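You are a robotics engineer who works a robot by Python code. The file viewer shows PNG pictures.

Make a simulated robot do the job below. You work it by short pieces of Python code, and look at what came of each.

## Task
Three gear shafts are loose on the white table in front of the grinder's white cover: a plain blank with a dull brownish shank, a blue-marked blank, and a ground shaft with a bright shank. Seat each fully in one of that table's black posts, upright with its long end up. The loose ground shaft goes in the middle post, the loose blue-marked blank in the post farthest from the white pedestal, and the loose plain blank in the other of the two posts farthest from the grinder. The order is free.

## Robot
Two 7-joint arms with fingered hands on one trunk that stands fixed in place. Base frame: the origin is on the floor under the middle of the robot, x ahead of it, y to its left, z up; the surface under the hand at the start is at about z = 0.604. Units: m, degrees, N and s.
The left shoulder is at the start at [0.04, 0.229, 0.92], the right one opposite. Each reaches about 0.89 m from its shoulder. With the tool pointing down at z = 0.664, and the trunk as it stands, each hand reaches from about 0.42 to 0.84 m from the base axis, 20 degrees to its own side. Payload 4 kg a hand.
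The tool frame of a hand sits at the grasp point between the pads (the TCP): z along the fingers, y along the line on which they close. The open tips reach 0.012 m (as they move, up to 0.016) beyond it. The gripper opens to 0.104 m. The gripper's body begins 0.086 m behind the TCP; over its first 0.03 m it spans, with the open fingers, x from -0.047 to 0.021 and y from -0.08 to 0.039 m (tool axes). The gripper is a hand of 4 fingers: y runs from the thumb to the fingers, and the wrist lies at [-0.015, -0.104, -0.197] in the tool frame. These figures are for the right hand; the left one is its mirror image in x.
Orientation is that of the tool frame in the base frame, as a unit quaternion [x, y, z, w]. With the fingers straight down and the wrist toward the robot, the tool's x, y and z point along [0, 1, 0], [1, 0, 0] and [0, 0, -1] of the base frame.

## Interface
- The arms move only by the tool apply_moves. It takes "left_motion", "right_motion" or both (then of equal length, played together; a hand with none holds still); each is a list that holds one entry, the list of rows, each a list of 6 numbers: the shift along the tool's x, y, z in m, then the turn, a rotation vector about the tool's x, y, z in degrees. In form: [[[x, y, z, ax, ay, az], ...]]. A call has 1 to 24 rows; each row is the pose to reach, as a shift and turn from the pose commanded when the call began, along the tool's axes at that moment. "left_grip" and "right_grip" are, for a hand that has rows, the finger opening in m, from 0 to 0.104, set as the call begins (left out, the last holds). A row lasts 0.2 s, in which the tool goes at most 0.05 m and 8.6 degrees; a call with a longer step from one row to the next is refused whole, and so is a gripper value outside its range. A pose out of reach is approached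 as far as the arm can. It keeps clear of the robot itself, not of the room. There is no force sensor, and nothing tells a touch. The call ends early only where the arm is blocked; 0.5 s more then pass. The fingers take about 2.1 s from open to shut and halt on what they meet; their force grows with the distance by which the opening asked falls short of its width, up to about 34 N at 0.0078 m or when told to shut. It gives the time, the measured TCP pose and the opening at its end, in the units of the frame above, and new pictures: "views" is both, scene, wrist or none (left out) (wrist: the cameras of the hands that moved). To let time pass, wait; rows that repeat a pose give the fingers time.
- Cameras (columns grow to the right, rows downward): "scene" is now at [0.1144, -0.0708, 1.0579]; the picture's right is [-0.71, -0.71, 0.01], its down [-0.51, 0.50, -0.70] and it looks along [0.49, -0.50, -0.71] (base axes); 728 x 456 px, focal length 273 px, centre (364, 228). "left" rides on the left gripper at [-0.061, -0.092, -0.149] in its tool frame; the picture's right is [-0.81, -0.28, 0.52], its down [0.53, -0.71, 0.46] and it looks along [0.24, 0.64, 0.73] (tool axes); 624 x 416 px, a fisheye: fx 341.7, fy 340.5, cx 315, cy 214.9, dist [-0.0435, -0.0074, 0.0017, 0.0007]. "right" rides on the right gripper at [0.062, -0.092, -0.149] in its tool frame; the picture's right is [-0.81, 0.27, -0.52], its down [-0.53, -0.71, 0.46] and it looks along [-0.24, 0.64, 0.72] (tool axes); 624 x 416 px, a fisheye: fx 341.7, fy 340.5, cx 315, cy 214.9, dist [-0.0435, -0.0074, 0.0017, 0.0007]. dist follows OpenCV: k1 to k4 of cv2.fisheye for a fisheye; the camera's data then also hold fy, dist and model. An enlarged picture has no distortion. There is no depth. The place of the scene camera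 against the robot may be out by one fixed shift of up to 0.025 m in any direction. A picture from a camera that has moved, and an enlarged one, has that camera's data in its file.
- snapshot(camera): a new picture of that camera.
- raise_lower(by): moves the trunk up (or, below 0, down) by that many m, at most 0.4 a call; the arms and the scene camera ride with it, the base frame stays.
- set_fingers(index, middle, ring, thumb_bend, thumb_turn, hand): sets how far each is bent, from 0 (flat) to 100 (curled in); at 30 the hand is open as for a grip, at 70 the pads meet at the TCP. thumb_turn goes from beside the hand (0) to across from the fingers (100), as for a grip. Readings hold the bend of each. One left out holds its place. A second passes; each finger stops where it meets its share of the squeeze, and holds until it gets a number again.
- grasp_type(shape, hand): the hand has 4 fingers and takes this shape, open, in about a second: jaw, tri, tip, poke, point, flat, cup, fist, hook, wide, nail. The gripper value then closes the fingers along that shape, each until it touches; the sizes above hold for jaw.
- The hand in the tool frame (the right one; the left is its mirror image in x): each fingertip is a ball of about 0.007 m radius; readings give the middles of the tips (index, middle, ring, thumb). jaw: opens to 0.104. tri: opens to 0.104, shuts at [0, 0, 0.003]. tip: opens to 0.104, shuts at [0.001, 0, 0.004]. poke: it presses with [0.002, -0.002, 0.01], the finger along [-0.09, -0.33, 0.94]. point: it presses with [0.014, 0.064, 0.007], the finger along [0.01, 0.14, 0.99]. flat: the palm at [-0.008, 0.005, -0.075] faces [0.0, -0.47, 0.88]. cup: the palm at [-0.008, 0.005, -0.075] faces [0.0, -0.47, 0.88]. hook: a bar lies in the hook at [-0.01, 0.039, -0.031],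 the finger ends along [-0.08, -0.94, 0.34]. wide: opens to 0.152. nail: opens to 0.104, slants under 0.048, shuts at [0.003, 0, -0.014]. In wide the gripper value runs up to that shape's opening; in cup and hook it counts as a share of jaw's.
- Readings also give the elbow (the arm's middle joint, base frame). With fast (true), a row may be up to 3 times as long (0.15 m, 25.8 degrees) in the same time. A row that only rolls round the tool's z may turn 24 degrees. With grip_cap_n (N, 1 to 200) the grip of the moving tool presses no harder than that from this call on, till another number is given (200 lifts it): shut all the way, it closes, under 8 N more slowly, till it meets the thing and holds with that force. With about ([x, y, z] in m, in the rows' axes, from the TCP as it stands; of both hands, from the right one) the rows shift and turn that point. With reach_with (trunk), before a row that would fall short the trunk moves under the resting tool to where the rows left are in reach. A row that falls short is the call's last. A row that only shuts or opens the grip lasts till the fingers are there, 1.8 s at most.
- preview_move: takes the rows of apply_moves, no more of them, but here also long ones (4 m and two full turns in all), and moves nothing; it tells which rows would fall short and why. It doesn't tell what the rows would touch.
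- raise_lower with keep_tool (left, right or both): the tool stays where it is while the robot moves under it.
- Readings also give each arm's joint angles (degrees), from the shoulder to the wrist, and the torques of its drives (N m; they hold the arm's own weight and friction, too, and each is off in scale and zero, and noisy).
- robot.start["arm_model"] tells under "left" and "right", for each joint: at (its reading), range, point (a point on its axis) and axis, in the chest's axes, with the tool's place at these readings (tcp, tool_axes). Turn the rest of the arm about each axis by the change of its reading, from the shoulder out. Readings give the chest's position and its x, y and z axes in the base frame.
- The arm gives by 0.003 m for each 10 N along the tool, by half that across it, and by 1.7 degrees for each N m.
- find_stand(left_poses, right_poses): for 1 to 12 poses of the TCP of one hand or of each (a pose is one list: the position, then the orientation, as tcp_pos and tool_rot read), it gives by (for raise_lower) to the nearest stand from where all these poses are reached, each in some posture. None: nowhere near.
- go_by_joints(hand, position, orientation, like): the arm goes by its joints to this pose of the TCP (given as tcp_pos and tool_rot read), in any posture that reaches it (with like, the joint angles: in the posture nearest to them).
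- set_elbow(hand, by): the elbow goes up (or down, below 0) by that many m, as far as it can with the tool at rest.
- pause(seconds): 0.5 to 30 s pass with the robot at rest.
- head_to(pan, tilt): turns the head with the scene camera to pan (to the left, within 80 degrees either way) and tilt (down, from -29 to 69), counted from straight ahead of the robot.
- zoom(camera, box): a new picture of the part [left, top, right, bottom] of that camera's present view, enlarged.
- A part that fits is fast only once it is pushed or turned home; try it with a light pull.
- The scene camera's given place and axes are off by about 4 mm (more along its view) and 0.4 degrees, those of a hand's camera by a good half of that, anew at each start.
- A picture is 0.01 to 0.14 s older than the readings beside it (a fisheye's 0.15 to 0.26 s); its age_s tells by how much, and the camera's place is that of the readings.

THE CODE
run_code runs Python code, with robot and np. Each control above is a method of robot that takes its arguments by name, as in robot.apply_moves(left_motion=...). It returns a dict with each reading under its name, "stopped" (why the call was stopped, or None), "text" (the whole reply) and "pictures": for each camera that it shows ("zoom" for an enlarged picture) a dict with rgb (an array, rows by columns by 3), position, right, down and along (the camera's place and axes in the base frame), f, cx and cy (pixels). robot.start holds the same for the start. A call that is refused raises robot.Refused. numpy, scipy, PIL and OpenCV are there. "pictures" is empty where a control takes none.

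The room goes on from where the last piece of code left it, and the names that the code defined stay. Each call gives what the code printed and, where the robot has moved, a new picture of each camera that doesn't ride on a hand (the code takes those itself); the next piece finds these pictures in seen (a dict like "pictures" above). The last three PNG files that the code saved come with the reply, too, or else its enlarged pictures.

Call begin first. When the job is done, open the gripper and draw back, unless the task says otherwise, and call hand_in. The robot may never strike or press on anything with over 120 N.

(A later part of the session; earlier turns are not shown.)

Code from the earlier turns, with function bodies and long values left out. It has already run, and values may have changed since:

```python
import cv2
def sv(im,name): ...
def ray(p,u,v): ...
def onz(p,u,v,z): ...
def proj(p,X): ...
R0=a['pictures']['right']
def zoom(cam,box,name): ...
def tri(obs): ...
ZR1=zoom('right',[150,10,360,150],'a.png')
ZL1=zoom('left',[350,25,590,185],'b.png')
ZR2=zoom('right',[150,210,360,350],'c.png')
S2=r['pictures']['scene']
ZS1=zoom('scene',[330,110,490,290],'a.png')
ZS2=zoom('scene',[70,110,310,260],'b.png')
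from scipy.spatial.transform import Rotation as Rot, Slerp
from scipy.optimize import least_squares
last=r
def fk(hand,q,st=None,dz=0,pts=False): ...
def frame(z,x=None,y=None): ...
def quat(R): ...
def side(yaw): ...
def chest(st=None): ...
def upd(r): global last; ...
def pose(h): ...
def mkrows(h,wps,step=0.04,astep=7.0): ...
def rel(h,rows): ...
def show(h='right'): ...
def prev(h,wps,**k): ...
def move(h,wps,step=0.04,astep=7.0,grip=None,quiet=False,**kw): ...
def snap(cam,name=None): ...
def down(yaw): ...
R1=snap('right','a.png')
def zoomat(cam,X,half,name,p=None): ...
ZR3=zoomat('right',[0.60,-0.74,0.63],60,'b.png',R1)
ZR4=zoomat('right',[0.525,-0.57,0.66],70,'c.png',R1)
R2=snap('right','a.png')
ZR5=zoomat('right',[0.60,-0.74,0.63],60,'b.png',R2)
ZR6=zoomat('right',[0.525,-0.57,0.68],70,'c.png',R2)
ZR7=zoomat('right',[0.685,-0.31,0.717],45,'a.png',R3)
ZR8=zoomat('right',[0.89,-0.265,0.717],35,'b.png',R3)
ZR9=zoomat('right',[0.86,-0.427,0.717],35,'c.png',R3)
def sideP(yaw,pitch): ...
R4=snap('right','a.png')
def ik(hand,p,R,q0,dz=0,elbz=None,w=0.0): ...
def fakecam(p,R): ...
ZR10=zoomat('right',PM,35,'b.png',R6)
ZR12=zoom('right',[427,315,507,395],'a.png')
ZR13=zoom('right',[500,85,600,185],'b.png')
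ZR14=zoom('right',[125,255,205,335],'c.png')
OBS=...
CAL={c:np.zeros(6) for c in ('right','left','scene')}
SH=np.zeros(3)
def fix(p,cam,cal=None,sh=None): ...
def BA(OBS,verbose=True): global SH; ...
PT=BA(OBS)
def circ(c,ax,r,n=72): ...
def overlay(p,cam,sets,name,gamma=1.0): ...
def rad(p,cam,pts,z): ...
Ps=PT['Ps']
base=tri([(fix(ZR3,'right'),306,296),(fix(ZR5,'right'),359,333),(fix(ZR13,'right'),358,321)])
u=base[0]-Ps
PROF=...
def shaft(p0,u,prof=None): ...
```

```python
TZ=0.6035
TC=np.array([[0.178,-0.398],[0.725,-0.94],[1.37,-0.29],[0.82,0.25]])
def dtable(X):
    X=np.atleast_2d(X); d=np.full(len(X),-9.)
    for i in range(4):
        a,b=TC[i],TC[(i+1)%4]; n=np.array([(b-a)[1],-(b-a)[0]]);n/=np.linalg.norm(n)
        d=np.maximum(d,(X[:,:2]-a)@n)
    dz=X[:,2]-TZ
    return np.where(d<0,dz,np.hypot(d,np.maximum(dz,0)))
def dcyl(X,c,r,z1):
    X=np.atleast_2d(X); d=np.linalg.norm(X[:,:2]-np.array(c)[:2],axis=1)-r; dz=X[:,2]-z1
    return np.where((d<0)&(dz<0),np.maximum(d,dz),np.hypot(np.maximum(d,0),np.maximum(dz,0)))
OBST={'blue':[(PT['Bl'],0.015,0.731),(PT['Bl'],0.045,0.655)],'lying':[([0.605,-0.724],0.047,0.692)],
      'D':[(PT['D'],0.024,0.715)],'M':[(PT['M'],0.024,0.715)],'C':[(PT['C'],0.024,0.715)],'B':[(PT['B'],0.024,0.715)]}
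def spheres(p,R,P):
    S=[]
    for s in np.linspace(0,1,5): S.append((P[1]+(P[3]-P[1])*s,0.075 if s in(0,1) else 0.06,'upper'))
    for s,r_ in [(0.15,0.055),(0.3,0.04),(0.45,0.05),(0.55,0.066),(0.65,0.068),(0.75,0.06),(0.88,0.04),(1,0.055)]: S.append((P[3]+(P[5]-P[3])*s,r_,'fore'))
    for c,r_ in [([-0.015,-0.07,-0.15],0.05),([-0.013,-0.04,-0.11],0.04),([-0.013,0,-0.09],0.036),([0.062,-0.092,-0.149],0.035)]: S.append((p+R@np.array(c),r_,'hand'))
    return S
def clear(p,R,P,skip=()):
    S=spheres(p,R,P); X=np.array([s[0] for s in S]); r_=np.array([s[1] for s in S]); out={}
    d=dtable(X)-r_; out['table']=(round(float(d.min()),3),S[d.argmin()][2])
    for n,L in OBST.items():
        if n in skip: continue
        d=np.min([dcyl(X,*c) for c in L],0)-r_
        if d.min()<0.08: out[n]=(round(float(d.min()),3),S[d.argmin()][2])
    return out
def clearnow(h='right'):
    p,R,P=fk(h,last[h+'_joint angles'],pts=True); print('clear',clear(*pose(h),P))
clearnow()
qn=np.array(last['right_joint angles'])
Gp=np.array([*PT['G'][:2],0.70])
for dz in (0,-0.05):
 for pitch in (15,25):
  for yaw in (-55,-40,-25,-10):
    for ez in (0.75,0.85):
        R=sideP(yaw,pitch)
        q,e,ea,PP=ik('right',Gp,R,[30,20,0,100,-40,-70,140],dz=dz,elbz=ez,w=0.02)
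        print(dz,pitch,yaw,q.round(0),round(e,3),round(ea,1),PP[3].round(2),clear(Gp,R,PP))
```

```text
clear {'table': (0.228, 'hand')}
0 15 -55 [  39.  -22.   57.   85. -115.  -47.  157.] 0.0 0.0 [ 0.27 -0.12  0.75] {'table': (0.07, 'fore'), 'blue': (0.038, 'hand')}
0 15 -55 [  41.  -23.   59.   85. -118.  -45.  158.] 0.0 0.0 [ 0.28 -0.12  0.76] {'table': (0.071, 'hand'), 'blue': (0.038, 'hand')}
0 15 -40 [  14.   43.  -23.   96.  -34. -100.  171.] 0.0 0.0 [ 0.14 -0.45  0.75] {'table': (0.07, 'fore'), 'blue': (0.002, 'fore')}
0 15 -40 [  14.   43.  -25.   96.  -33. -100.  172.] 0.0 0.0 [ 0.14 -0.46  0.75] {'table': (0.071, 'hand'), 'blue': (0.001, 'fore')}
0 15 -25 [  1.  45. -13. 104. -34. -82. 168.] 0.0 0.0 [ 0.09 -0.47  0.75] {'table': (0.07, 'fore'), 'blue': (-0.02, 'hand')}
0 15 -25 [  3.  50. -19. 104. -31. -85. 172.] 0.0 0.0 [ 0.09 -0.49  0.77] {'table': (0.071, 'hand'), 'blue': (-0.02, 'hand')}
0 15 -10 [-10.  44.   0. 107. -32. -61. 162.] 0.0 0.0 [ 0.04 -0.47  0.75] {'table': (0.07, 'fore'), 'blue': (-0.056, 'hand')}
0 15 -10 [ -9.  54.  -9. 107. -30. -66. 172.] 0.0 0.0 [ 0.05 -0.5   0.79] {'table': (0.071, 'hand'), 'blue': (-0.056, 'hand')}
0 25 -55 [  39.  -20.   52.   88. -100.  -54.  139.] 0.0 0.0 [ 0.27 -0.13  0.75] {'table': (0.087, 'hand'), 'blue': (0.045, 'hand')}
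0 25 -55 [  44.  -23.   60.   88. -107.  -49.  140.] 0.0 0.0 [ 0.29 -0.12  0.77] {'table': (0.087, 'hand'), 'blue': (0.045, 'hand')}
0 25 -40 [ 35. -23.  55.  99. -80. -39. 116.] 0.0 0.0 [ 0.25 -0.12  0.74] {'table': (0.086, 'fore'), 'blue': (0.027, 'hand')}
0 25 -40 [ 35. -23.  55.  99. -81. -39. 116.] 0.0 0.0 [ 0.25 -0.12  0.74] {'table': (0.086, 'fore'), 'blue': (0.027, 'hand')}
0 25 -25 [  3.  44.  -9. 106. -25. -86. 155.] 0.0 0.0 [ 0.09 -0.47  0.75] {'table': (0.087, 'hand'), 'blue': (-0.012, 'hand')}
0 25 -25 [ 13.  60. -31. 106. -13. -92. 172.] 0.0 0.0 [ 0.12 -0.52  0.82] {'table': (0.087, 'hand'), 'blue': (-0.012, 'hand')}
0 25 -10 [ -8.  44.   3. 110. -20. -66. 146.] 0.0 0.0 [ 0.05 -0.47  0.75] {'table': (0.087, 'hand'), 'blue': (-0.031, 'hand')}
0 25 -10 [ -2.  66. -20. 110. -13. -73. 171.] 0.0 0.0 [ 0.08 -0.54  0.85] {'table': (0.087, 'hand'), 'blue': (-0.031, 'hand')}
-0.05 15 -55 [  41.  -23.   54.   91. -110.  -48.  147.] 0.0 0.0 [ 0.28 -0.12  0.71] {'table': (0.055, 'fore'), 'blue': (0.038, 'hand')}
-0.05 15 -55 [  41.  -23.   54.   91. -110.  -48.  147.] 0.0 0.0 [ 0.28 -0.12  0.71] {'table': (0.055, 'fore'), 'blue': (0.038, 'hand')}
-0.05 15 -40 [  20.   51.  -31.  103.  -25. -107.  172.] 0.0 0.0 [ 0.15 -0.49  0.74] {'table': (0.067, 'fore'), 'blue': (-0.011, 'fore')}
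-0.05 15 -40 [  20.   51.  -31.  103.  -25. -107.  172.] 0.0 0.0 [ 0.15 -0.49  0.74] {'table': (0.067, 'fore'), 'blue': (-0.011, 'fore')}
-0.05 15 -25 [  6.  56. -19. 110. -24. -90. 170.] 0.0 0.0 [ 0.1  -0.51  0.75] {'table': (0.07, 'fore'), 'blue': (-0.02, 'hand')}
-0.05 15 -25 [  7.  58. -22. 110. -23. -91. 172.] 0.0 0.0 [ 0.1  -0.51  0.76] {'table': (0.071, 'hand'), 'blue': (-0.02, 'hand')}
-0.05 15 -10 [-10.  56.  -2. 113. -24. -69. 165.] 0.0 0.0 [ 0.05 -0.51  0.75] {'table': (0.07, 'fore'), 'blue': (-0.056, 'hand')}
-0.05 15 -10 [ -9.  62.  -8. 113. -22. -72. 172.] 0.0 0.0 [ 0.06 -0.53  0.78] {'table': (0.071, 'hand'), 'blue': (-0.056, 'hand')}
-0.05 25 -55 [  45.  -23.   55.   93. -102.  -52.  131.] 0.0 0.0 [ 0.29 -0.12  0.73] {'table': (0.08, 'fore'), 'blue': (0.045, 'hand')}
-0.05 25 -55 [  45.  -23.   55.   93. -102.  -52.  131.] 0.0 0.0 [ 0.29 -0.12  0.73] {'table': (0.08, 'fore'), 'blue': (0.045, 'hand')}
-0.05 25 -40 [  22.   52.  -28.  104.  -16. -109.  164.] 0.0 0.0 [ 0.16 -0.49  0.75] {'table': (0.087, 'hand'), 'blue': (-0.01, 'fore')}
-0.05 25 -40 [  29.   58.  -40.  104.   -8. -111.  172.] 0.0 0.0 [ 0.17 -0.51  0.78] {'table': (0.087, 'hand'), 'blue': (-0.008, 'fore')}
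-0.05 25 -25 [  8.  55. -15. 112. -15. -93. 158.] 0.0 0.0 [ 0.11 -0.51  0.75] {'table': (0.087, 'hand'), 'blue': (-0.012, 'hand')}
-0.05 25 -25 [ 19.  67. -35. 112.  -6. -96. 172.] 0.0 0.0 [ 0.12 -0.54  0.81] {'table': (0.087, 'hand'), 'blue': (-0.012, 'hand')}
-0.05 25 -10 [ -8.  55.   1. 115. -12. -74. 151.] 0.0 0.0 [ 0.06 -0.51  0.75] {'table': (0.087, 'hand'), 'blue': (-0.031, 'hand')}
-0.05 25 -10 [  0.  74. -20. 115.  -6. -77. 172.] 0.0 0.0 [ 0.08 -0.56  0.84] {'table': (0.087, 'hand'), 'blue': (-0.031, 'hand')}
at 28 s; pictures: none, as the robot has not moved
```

```python
for dz in (0,-0.08):
 for pitch in (15,22):
  for yaw in (20,30,40,50):
    for ez in (0.68,0.8):
        R=sideP(yaw,pitch)
        q,e,ea,PP=ik('right',Gp,R,[-10,50,10,100,-10,-40,140],dz=dz,elbz=ez,w=0.02)
        print(dz,pitch,yaw,q.round(0),round(e,3),round(ea,1),PP[3].round(2),clear(Gp,R,PP))
```

```text
0 15 20 [ -6.  20.  36. 100.  45. -30.  57.] 0.0 0.0 [ 0.04 -0.36  0.68] {'table': (0.047, 'fore'), 'blue': (0.023, 'hand')}
0 15 20 [-24.  52.  13. 100. -23. -18. 161.] 0.0 0.0 [-0.   -0.51  0.8 ] {'table': (0.071, 'hand'), 'blue': (0.023, 'hand')}
0 15 30 [ -1.  20.  42.  94.  66. -42.  32.] 0.0 0.0 [ 0.07 -0.36  0.68] {'table': (0.046, 'fore'), 'blue': (0.049, 'hand')}
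0 15 30 [-23.  52.  16.  94.  37.  -4.  99.] 0.0 0.0 [-0.   -0.51  0.8 ] {'table': (0.071, 'hand'), 'blue': (0.049, 'hand')}
0 15 40 [-20.  56.  15.  86. -35.  14. 172.] 0.0 0.1 [ 0.01 -0.52  0.81] {'table': (0.071, 'hand'), 'blue': (0.07, 'hand')}
0 15 40 [-21.  56.  14.  86. -35.  14. 172.] 0.0 0.0 [ 0.01 -0.52  0.81] {'table': (0.071, 'hand'), 'blue': (0.07, 'hand')}
0 15 50 [-13.  55.  14.  76. -40.  31. 172.] 0.0 0.1 [ 0.04 -0.52  0.8 ] {'table': (0.071, 'hand')}
0 15 50 [-13.  55.  14.  76. -40.  31. 172.] 0.0 0.0 [ 0.04 -0.52  0.81] {'table': (0.071, 'hand')}
0 22 20 [ -4.  20.  37. 102.  37. -39.  60.] 0.0 0.0 [ 0.05 -0.37  0.68] {'table': (0.056, 'fore'), 'blue': (0.022, 'hand')}
0 22 20 [-23.  52.  16. 102.   0. -23. 134.] 0.0 0.0 [-0.   -0.51  0.8 ] {'table': (0.082, 'hand'), 'blue': (0.022, 'hand')}
0 22 30 [  1.  19.  43.  97.  56. -48.  36.] 0.0 0.0 [ 0.08 -0.36  0.68] {'table': (0.046, 'fore'), 'blue': (0.049, 'hand')}
0 22 30 [-23.  52.  19.  97.  43. -14.  89.] 0.0 0.0 [ 0.   -0.51  0.8 ] {'table': (0.082, 'hand'), 'blue': (0.049, 'hand')}
0 22 40 [-26.  65.  12.  89. -30.   7. 172.] 0.0 0.1 [ 0.02 -0.54  0.86] {'table': (0.082, 'hand'), 'blue': (0.076, 'hand')}
0 22 40 [-26.  65.  11.  89. -30.   7. 172.] 0.0 0.0 [ 0.02 -0.55  0.86] {'table': (0.082, 'hand'), 'blue': (0.076, 'hand')}
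0 22 50 [-17.  63.  10.  80. -36.  24. 172.] 0.0 0.1 [ 0.04 -0.54  0.84] {'table': (0.082, 'hand')}
0 22 50 [-18.  63.  10.  80. -36.  24. 172.] 0.0 0.0 [ 0.04 -0.54  0.85] {'table': (0.082, 'hand')}
-0.08 15 20 [-18.  43.  28. 109.  23. -28. 105.] 0.0 0.0 [-0.   -0.47  0.68] {'table': (0.063, 'fore'), 'blue': (0.023, 'hand')}
-0.08 15 20 [-38.  66.  24. 109. -15. -26. 168.] 0.0 0.0 [-0.   -0.55  0.8 ] {'table': (0.071, 'hand'), 'blue': (0.023, 'hand')}
-0.08 15 30 [-17.  43.  32. 103.  59. -27.  69.] 0.0 0.0 [ 0.01 -0.48  0.68] {'table': (0.071, 'hand'), 'blue': (0.049, 'hand')}
-0.08 15 30 [-38.  66.  26. 103.  -6. -10. 156.] 0.0 0.0 [-0.01 -0.55  0.8 ] {'table': (0.071, 'hand'), 'blue': (0.049, 'hand')}
-0.08 15 40 [-12.  43.  34.  95.  86. -34.  40.] 0.0 0.0 [ 0.02 -0.48  0.68] {'table': (0.071, 'hand'), 'blue': (0.07, 'hand')}
-0.08 15 40 [-35.  66.  26.  95. 140.  -8.   9.] 0.0 0.0 [ 0.   -0.55  0.8 ] {'table': (0.071, 'hand'), 'blue': (0.07, 'hand')}
-0.08 15 50 [-28.  69.  21.  86. -24.  23. 172.] 0.0 0.1 [ 0.02 -0.55  0.8 ] {'table': (0.071, 'hand')}
-0.08 15 50 [-28.  69.  21.  86. -24.  23. 172.] 0.0 0.0 [ 0.02 -0.55  0.8 ] {'table': (0.071, 'hand')}
-0.08 22 20 [-16.  43.  30. 111.  28. -38.  97.] 0.0 0.0 [ 0.01 -0.48  0.68] {'table': (0.074, 'fore'), 'blue': (0.022, 'hand')}
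-0.08 22 20 [-37.  66.  27. 111.   4. -30. 146.] 0.0 0.0 [-0.   -0.55  0.8 ] {'table': (0.082, 'hand'), 'blue': (0.022, 'hand')}
-0.08 22 30 [-15.  43.  33. 105.  53. -36.  71.] 0.0 0.0 [ 0.02 -0.48  0.68] {'table': (0.082, 'fore'), 'blue': (0.049, 'hand')}
-0.08 22 30 [-37.  65.  30. 105.  28. -16. 120.] 0.0 0.0 [-0.   -0.55  0.8 ] {'table': (0.082, 'hand'), 'blue': (0.049, 'hand')}
-0.08 22 40 [-10.  44.  35.  97.  75. -41.  46.] 0.0 0.0 [ 0.03 -0.48  0.68] {'table': (0.082, 'hand'), 'blue': (0.076, 'hand')}
-0.08 22 40 [-34.  66.  29.  97.  93. -13.  52.] 0.0 0.0 [ 0.   -0.55  0.8 ] {'table': (0.082, 'hand'), 'blue': (0.076, 'hand')}
-0.08 22 50 [ -3.  44.  36.  89.  88. -53.  28.] 0.0 0.0 [ 0.06 -0.48  0.68] {'table': (0.082, 'hand')}
-0.08 22 50 [-28.  68.  25.  89. 129. -24.  13.] 0.0 0.0 [ 0.02 -0.55  0.8 ] {'table': (0.082, 'hand')}
at 28 s; pictures: none, as the robot has not moved
```

```python
RGr=sideP(30,18)
w=[([0.72,-0.32,0.90],sideP(18,28)),([0.525,-0.562,0.88],RGr)]
t=prev('right',w)
if 'every row' in t:
    move('right',w); clearnow()
    def grip(h,g,n=1,**kw):
        r=upd(robot.apply_moves(**{h+'_motion':[[[0,0,0,0,0,0]]*n],h+'_grip':g},**kw)); print('w',last[h+'_gripper_width'],last[h+'_bend'],last[h+'_fingertips'],last['stopped'])
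    grip('right',0.03,2)
    a=snap('right','a.png'); zoomat('scene',pose('right')[0]-0.04*RGr[:,2],45,'b.png'); zoomat('left',pose('right')[0]-0.04*RGr[:,2],45,'c.png')
```

```text
preview: every row is in reach
right fingertips at the last pose, as now bent (base frame): [[0.558, -0.61, 0.886], [0.555, -0.613, 0.869], [0.547, -0.617, 0.855], [0.497, -0.51, 0.88]]
right t 30.8 pos [ 0.5269 -0.5619  0.8824] z [ 0.821  0.479 -0.31 ] x [0.267 0.158 0.951] w 0.1036 q [76.7, 104.0, -90.2, 109.8, 0.7, -13.7, 170.2] elb [-0.0114, -0.5703, 1.0074] tau [5.09, 4.58, 12.12, -0.65, -0.26, 0.06, -0.17] chest [0.0142, -0.0001, 0.9942] stopped None
  err [0.0019 0.0001 0.0024] 0.33
clear {'table': (0.258, 'hand')}
w 0.0295 [59.0, 59.0, 59.0, 58.0, 100.0] [[0.0058, 0.0216, 0.0039], [-0.0115, 0.0221, 0.0042], [-0.0276, 0.0221, 0.001], [0.0003, -0.0227, 0.0024]] None
at 33 s; pictures: scene, a.png, b.png, c.png
```

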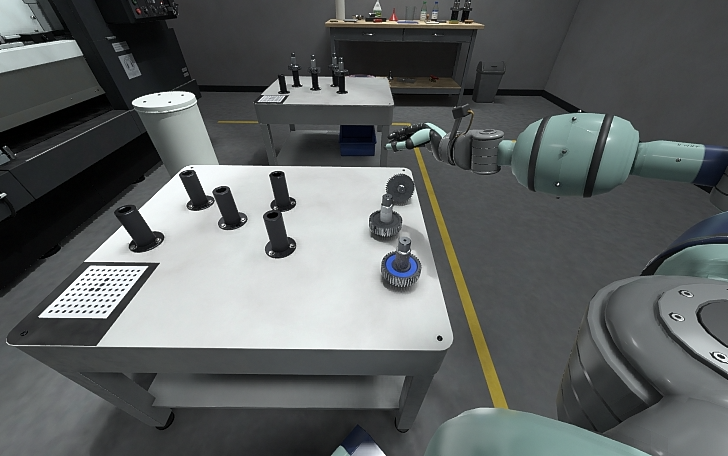

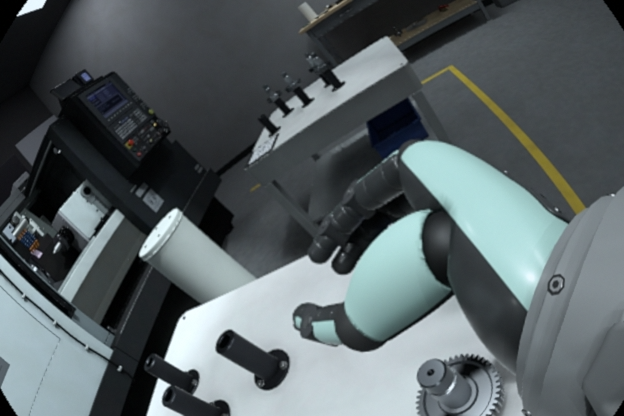

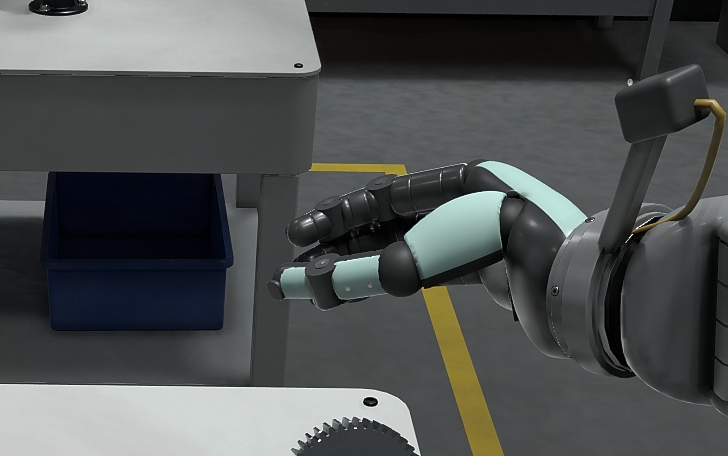

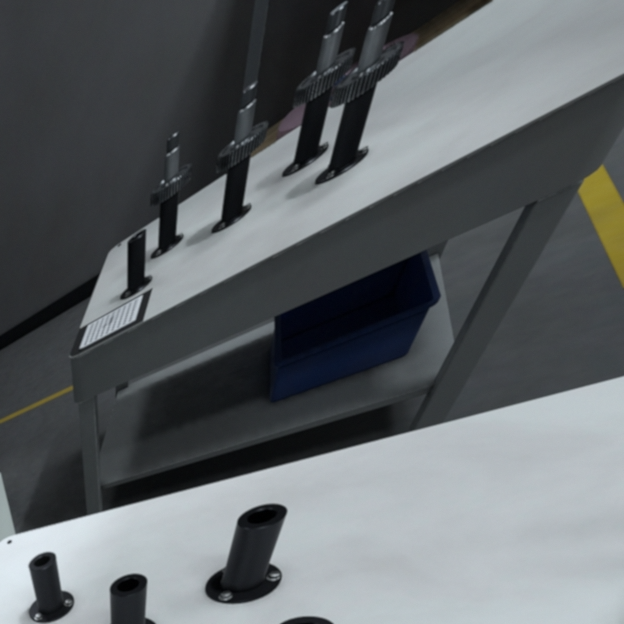

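```python
grip('right',0.08,1)
upd(robot.set_elbow(hand='right',by=-0.12)); print(last['text'][:200]); show(); clearnow()
R7=snap('right')
ZR15=zoomat('right',PT['G']-[0,0,0.03],45,'a.png',R7)
overlay(ZR15,'right',shaft([*PT['G'][:2],0.6035],[0,0,1]),'b.png')
```

```text
w 0.0787 [40.0, 39.0, 40.0, 41.0, 99.0] [[0.0059, 0.0464, 0.004], [-0.011, 0.047, 0.0043], [-0.0273, 0.0468, 0.0], [-0.0002, -0.0481, 0.003]] None
time_s: 36.5
left_tcp_pos: [0.557, 0.1224, 1.0428]
left_tool_rot: [0.706, 0.708, 0.0, -0.001]
left_gripper_width: 0.1037
left_shape: jaw
left_bend: [30.0, 30.0, 30.0, 30.0, 97.0]
left_fingertips: [[-0
right t 36.5 pos [ 0.527  -0.5621  0.8819] z [ 0.821  0.478 -0.312] x [0.268 0.159 0.95 ] w 0.079 q [142.5, 114.1, -135.5, 109.9, 49.6, -26.1, 103.1] elb [-0.0167, -0.552, 0.8871] tau [4.63, -13.64, 11.87, 2.66, -0.32, 0.76, -0.05] chest [0.0143, -0.0003, 0.9946] stopped None
clear {'table': (0.258, 'hand')}
at 36 s; pictures: scene, a.png, b.png
```

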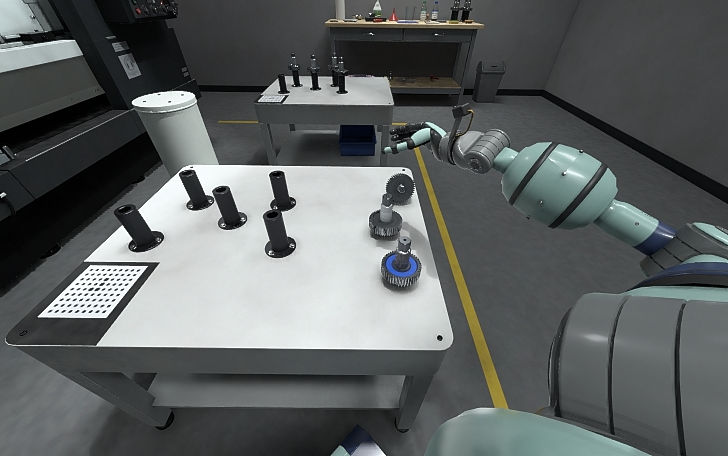

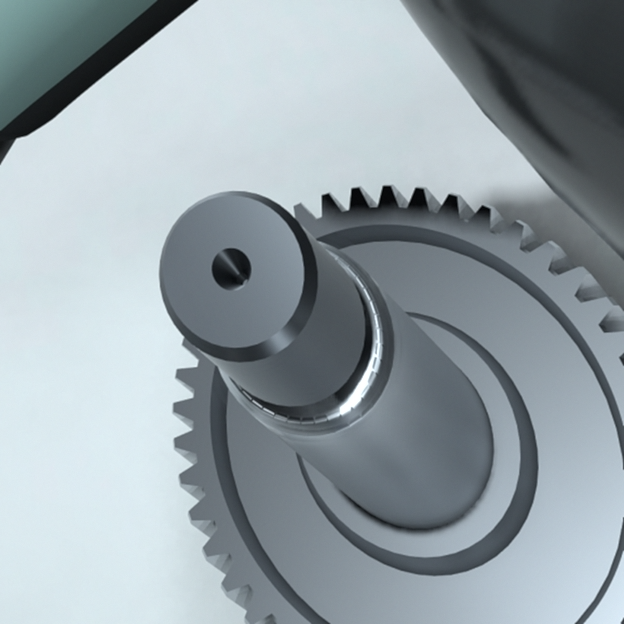

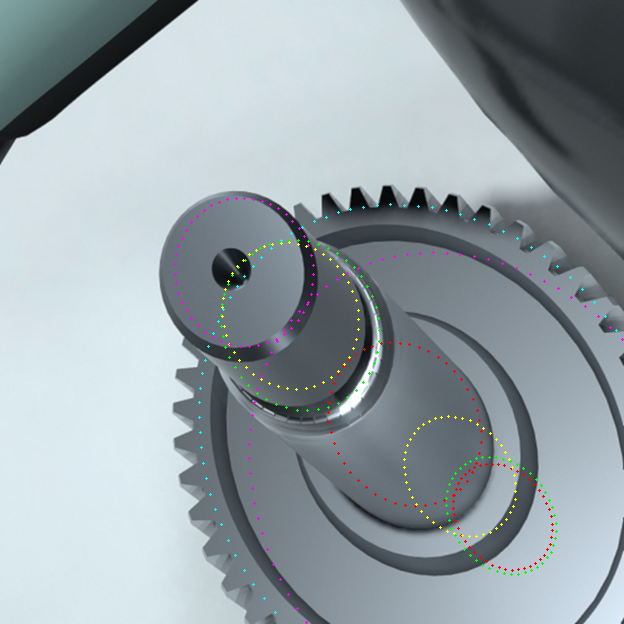

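```python
tp=np.array([0.525,-0.562,0.88])
q,e,ea,PP=ik('right',tp,RGr,[-10,50,10,100,10,-40,120],elbz=0.78,w=0.02); print(q.round(0),e,ea,PP[3],PP[5])
q0=np.array(last['right_joint angles'])
for s in np.linspace(0,1,9):
    p_,R_,P=fk('right',q0+(q-q0)*s,pts=True); print(p_.round(2),P[3].round(2),P[5].round(2))
print(robot.preview_move(right_motion=[rel('right',[(np.array([0.525,-0.562,0.70]),RGr)])])['text'])
print(robot.preview_move(right_motion=[rel('right',[(np.array([0.525,-0.562,0.70]),RGr),(np.array([0.525,-0.562,0.85]),RGr),(np.array([0.7,-0.4,0.85]),RGr),(np.array([0.885,-0.26,0.84]),sideP(25,18)),(np.array([0.885,-0.26,0.785]),sideP(25,18))])])['text'])
```

```text
[-11.  49.  39. 110.  55. -45.  78.] 2.3556931655400807e-08 1.2638854566841964e-05 [ 0.03362102 -0.50014028  0.7800065 ] [ 0.30637775 -0.56774255  0.92676677]
[ 0.53 -0.56  0.88] [-0.   -0.55  0.89] [ 0.31 -0.57  0.93]
[ 0.53 -0.57  0.95] [ 0.   -0.57  0.95] [ 0.32 -0.57  1.  ]
[ 0.56 -0.53  1.  ] [ 0.04 -0.57  0.99] [ 0.35 -0.54  1.05]
[ 0.6  -0.46  1.02] [ 0.09 -0.57  1.  ] [ 0.38 -0.49  1.08]
[ 0.62 -0.4   1.03] [ 0.13 -0.57  0.98] [ 0.41 -0.45  1.08]
[ 0.63 -0.36  1.02] [ 0.15 -0.56  0.93] [ 0.42 -0.44  1.06]
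[ 0.62 -0.38  0.99] [ 0.15 -0.54  0.88] [ 0.42 -0.46  1.02]
[ 0.6  -0.45  0.94] [ 0.11 -0.52  0.82] [ 0.38 -0.51  0.98]
[ 0.53 -0.56  0.88] [ 0.03 -0.5   0.78] [ 0.31 -0.57  0.93]
right hand would fall short: row 1 (row 1: joint 3, 7 at its end (1 is at the shoulder); short by 0.093 m and 0.0 degrees; another posture of the arm reaches the last pose; with reach_with the robot looks for a place from which the rows are in reach)
right fingertips at the last pose, as now bent (base frame): [[0.551, -0.598, 0.703], [0.547, -0.602, 0.687], [0.54, -0.606, 0.673], [0.502, -0.518, 0.698]]
right hand would fall short: row 1, 2, 3 (row 1: joint 3, 7 at its end (1 is at the shoulder); short by 0.093 m and 0.0 degrees; another posture of the arm reaches the last pose; with reach_with the robot looks for a place from which the rows are in reach)
right fingertips at the last pose, as now bent (base frame): [[0.909, -0.3, 0.79], [0.904, -0.303, 0.774], [0.896, -0.306, 0.76], [0.867, -0.216, 0.785]]
at 36 s; pictures: scene
```

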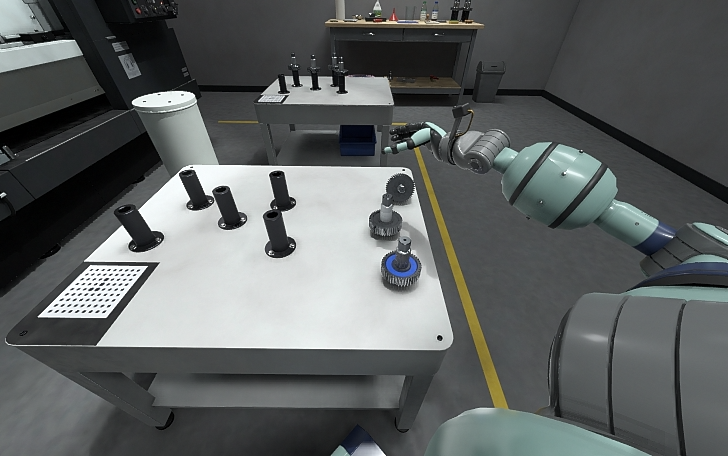

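```python
upd(robot.go_by_joints(hand='right',position=tp.tolist(),orientation=quat(RGr),like=q.tolist())); show(); clearnow()
print(robot.preview_move(right_motion=[rel('right',[(np.array([0.525,-0.562,0.70]),RGr),(np.array([0.525,-0.562,0.85]),RGr),(np.array([0.7,-0.4,0.85]),RGr),(np.array([0.885,-0.26,0.84]),sideP(25,18)),(np.array([0.885,-0.26,0.785]),sideP(25,18))])])['text'])
```

```text
right t 43.7 pos [ 0.5252 -0.5625  0.881 ] z [ 0.824  0.473 -0.312] x [0.269 0.158 0.95 ] w 0.079 q [-26.6, 59.9, 40.6, 110.2, 52.6, -32.5, 93.4] elb [-0.0066, -0.5379, 0.847] tau [5.91, 15.75, 10.86, 3.67, -0.25, 0.7, -0.06] chest [0.0136, -0.0001, 0.9965] stopped None
clear {'table': (0.244, 'fore')}
every row is in reach
right fingertips at the last pose, as now bent (base frame): [[0.909, -0.298, 0.79], [0.905, -0.301, 0.774], [0.897, -0.305, 0.76], [0.867, -0.214, 0.785]]
at 44 s; pictures: scene
```

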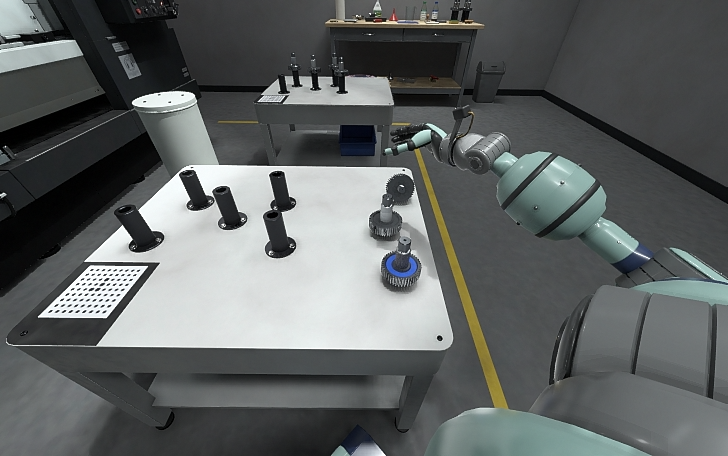

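```python
upd(robot.raise_lower(by=-0.05)); show(); clearnow()
hG=np.array([np.cos(np.radians(30)),np.sin(np.radians(30)),0])
Gxy=np.array([0.524,-0.561,0])
move('right',[(Gxy+0.004*hG+[0,0,0.785],RGr)],step=0.02); clearnow()
R8=snap('right','a.png')
ZR16=zoomat('right',PT['G']-[0,0,0.03],60,'b.png',R8)
overlay(ZR16,'right',shaft([*PT['G'][:2],0.6035],[0,0,1]),'b.png')
ZS3=zoomat('scene',PT['G']-[0,0,0.0],45,'c.png')
overlay(ZS3,'scene',shaft([*PT['G'][:2],0.6035],[0,0,1]),'c.png')
```

```text
right t 44.9 pos [ 0.5254 -0.5617  0.8303] z [ 0.824  0.473 -0.312] x [0.269 0.158 0.95 ] w 0.079 q [-26.9, 60.2, 40.5, 110.2, 52.4, -32.2, 93.9] elb [-0.0089, -0.5407, 0.7964] tau [5.07, 15.38, 10.74, 3.01, -0.29, 0.76, -0.15] chest [0.0128, -0.0007, 0.944] stopped None
clear {'table': (0.196, 'fore')}
right t 46.0 pos [ 0.5275 -0.5592  0.7839] z [ 0.825  0.474 -0.308] x [0.269 0.15  0.951] w 0.079 q [-25.5, 57.2, 34.5, 108.0, 49.2, -27.3, 93.3] elb [-0.0097, -0.5286, 0.7747] tau [5.42, 16.06, 11.03, 3.89, -0.12, 0.62, -0.08] chest [0.013, -0.0008, 0.944] stopped None
  err [ 0.     -0.0002 -0.0011] 0.3
clear {'table': (0.16, 'hand'), 'blue': (0.078, 'hand')}
at 46 s; pictures: scene, a.png, b.png, c.png
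```

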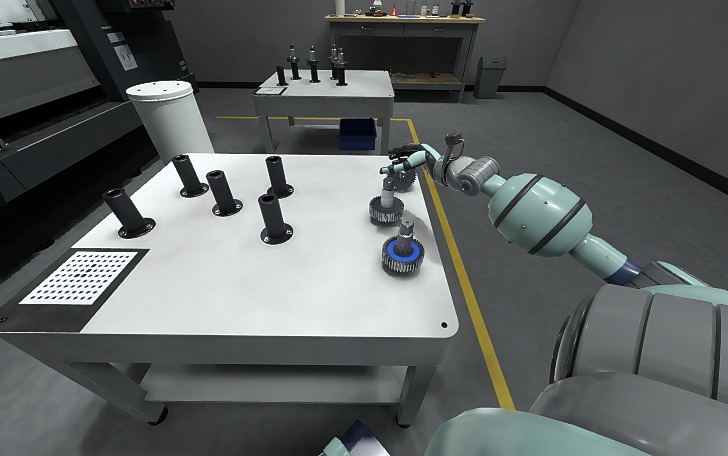

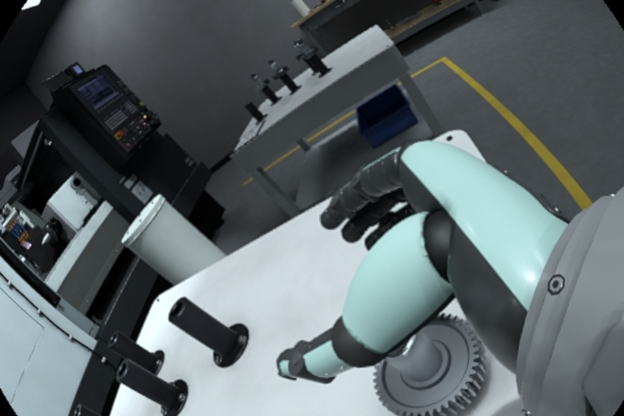

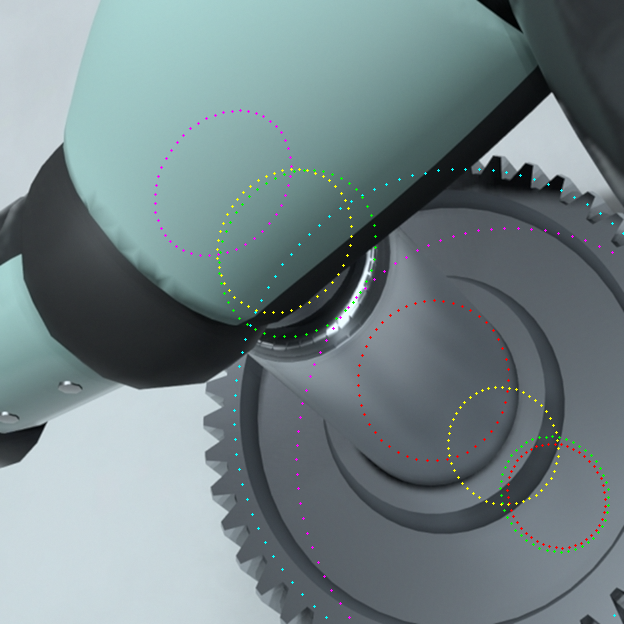

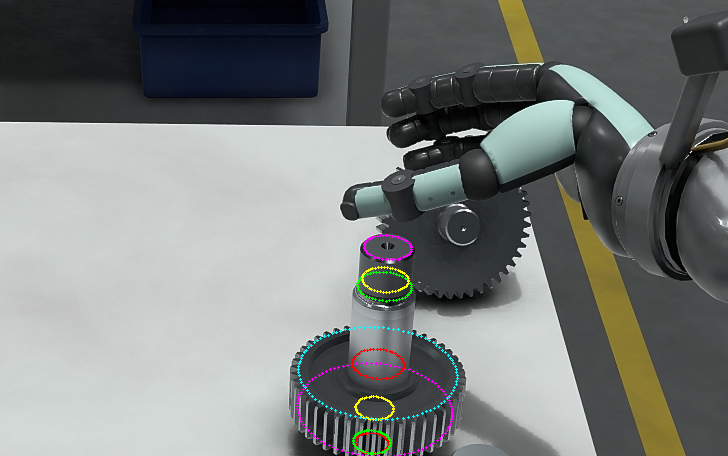

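```python
def ures(pp,kind,u,v,p0,ax,s,r):
    o=np.array(pp['position']); d=ray(pp,u,v)
    if kind=='pt':
        w=p0+ax*s-o; return list(w-d*(w@d))
    if kind=='sil':
        n=np.cross(d,ax);n/=np.linalg.norm(n); return [abs((p0-o)@n)-r]
    if kind=='circ':
        W=circ(p0+ax*s,ax,r,720)-o; D=W-np.outer(W@d,d); i=np.linalg.norm(D,axis=1).argmin()
        t=W[(i+1)%720]-W[i-1]; n=np.cross(t,d); n/=np.linalg.norm(n)
        c=p0+ax*s-o
        if n@(W[i]-c)<0: n=-n
        return [D[i]@n]
pp=fix(ZR15,'right')
print('topface',rad(ZR15,'right',[(163,270),(235,197),(303,265),(230,347)],0.731))
print('centre',onz(pp,231,269,0.731))
c=onz(pp,231,269,0.731)
for nm,pts,z in [('journal',[(317,280),(240,361)],0.729),('shoulder',[(394,340),(310,437)],0.703),('shank base',[(493,445),(420,529)],0.655),('tips',[(175,411),(390,186),(527,221),(191,519)],0.655)]:
    print(nm,[np.linalg.norm((onz(pp,a,b,z)-c)[:2]).round(4) for a,b in pts])
print('tips',rad(ZR15,'right',[(175,411),(390,186),(527,221),(191,519),(245,617),(612,287)],0.655))
print('tips16',rad(ZR16,'right',[(205,425),(214,495),(262,586),(497,156),(563,176)],0.655))
PROF=[(0,0.0098),(0.001,0.011),(0.025,0.011),(0.025,0.0465),(0.051,0.0465),(0.052,0.016),(0.100,0.016),(0.107,0.0135),(0.1275,0.012)]
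overlay(ZR15,'right',shaft([*c[:2],0.6035],[0,0,1]),'a.png')
overlay(ZS3,'scene',shaft([*PT['G'][:2],0.6035],[0,0,1]),'c.png')
overlay(ZR13,'right',shaft(Ps,[0.665,-0.635,-0.39]),'b.png')
```

```text
topface (array([ 0.5262, -0.5612,  0.0122]), array([ 0.0001, -0.0001,  0.0001, -0.    ]))
centre [ 0.5262254  -0.56126016  0.731     ]
journal [np.float64(0.0137), np.float64(0.0137)]
shoulder [np.float64(0.0164), np.float64(0.0166)]
shank base [np.float64(0.0166), np.float64(0.0167)]
tips [np.float64(0.0459), np.float64(0.0464), np.float64(0.0479), np.float64(0.0465)]
tips (array([ 0.5241, -0.5616,  0.0476]), array([ 0.0002, -0.0003, -0.    ,  0.0003, -0.0004,  0.0002]))
tips16 (array([ 0.5273, -0.5612,  0.0461]), array([-0.    ,  0.0003, -0.0002, -0.0003,  0.0003]))
at 46 s; pictures: a.png, c.png, b.png
```

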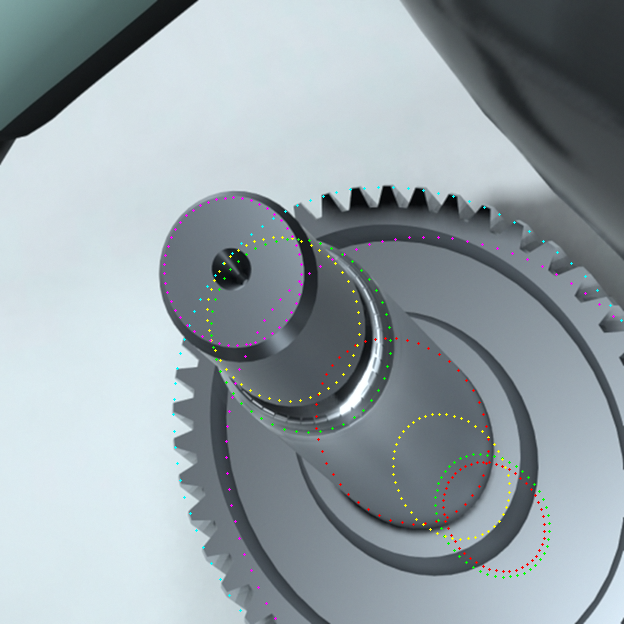

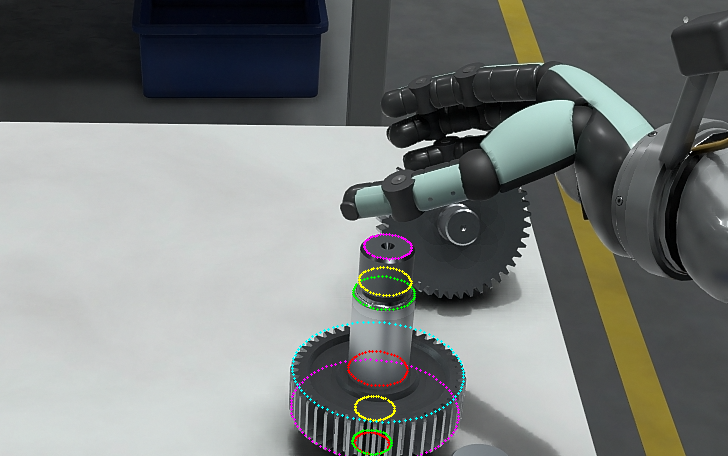

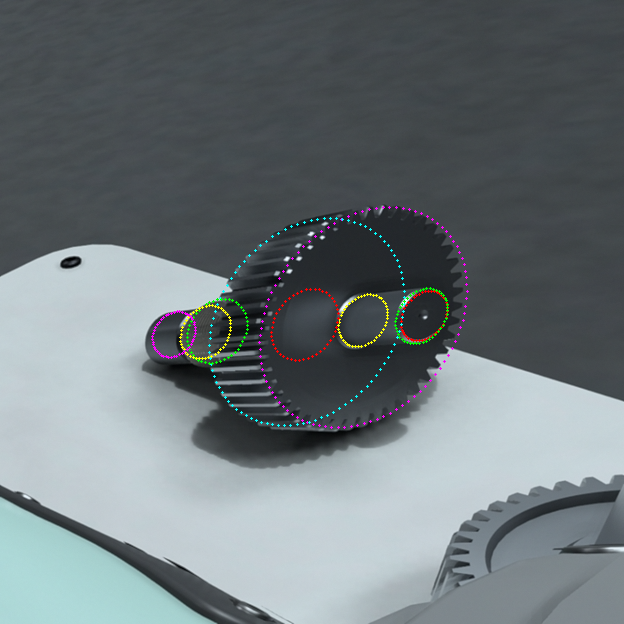

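```python
Gxy=np.array([0.526,-0.5615,0])
move('right',[(Gxy+0.007*hG+[0,0,0.72],RGr)],step=0.015); clearnow()
move('right',[(Gxy+0.007*hG+[0,0,0.694],RGr)],step=0.008); clearnow()
R9=snap('right','a.png')
ZR17=zoomat('right',PT['G']-[0,0,0.04],85,'b.png',R9)
overlay(ZR17,'right',shaft([*Gxy[:2],0.6035],[0,0,1]),'b.png')
ZS4=zoomat('scene',PT['G']-[0,0,0.04],40,'c.png')
```

```text
right t 47.4 pos [ 0.5319 -0.5573  0.7186] z [ 0.821  0.482 -0.306] x [0.265 0.153 0.952] w 0.079 q [-22.7, 53.7, 25.9, 102.6, 46.5, -19.3, 90.3] elb [-0.0129, -0.5137, 0.7555] tau [5.88, 15.19, 11.16, 5.0, -0.18, 0.65, -0.12] chest [0.0131, -0.0009, 0.944] stopped None
  err [-0.0002  0.0007 -0.0014] 0.41
clear {'table': (0.094, 'hand'), 'blue': (0.047, 'hand')}
right t 48.5 pos [ 0.5328 -0.5589  0.6975] z [ 0.826  0.473 -0.307] x [0.266 0.153 0.952] w 0.079 q [-21.4, 52.0, 23.4, 100.5, 45.3, -17.2, 89.1] elb [-0.0095, -0.508, 0.7453] tau [5.17, 15.02, 10.57, 5.08, -0.22, 0.79, -0.12] chest [0.013, -0.0009, 0.944] stopped None
  err [ 0.0007 -0.0009  0.0035] 0.25
clear {'table': (0.073, 'hand'), 'blue': (0.045, 'hand')}
at 49 s; pictures: scene, a.png, b.png, c.png
```

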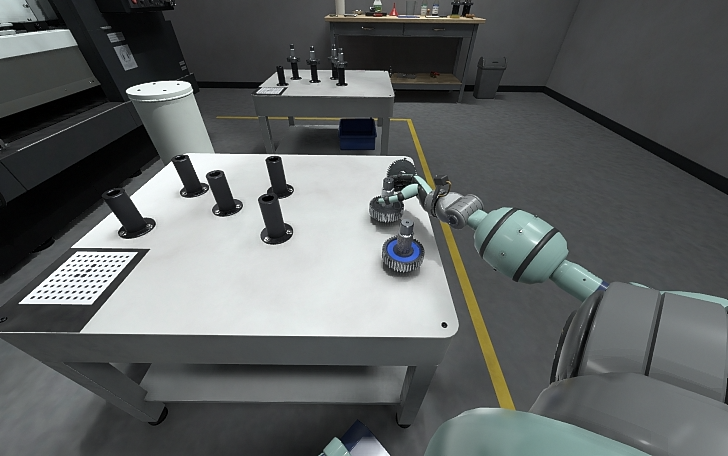

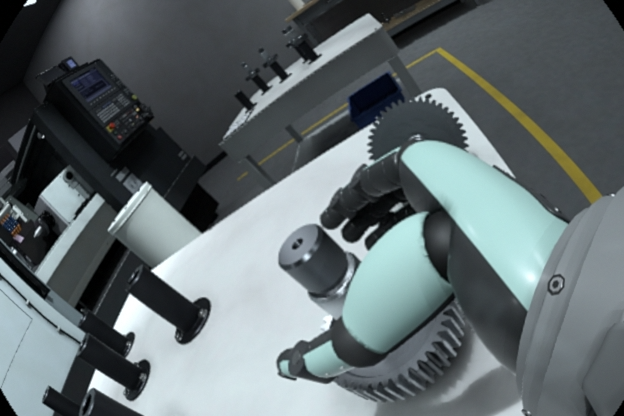

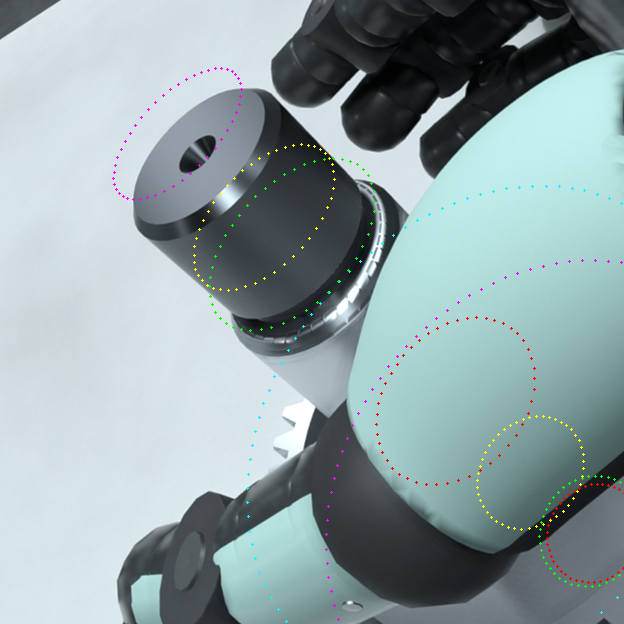

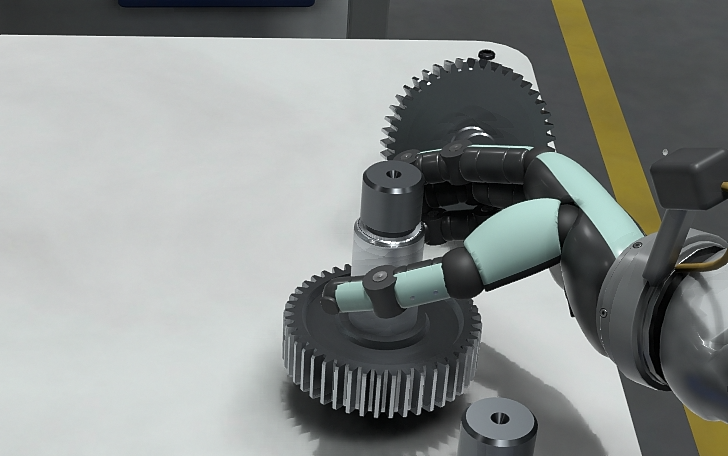

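```python
def tips(h='right'):
    p,R=pose(h); return np.array(last[h+'_fingertips'])@R.T+p
def tipsets(pic,h='right',r=0.0073):
    return [(circ(t,t-np.array(pic['position']),r,30),(255,128,0)) for t in tips(h)]
overlay(ZR17,'right',tipsets(ZR17),'a.png',0.6)
overlay(ZS4,'scene',tipsets(ZS4)+shaft([*Gxy[:2],0.6035],[0,0,1]),'b.png',0.7)
print(tips())
for z in (0.725,0.727,0.729,0.731):
    print(z,rad(ZR17,'right',[(134,212),(160,147),(246,89),(267,112),(225,185),(160,224)],z),onz(fix(ZR17,'right'),198,154,z))
print(tri([(fix(ZR17,'right'),198,154),(fix(ZS4,'scene'),393,174)]))
print(tri([(fix(ZR17,'right'),198,154),(fix(ZR15,'right'),231,269)]))
```

```text
[[ 0.5607261  -0.59637396  0.70192776]
 [ 0.55678014 -0.5993401   0.68575089]
 [ 0.54879594 -0.60369437  0.67155536]
 [ 0.51132726 -0.51576943  0.69634895]]
0.725 (array([ 0.527 , -0.5616,  0.0123]), array([ 0.0008, -0.0008,  0.0003,  0.0003, -0.0008,  0.0001])) [ 0.52744558 -0.56163794  0.725     ]
0.727 (array([ 0.5234, -0.561 ,  0.012 ]), array([ 0.0007, -0.0008,  0.0003,  0.0003, -0.0007,  0.0001])) [ 0.52382089 -0.56101229  0.727     ]
0.729 (array([ 0.5198, -0.5604,  0.0117]), array([ 0.0007, -0.0008,  0.0003,  0.0003, -0.0007,  0.0001])) [ 0.5201962  -0.56038665  0.729     ]
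0.731 (array([ 0.5162, -0.5598,  0.0114]), array([ 0.0007, -0.0007,  0.0003,  0.0003, -0.0007,  0.0001])) [ 0.51657151 -0.559761    0.731     ]
(array([ 0.5238, -0.5615,  0.7294]), array([0.0022, 0.0022]))
(array([ 0.5306, -0.562 ,  0.7233]), array([0.0002, 0.0002]))
at 49 s; pictures: a.png, b.png
```

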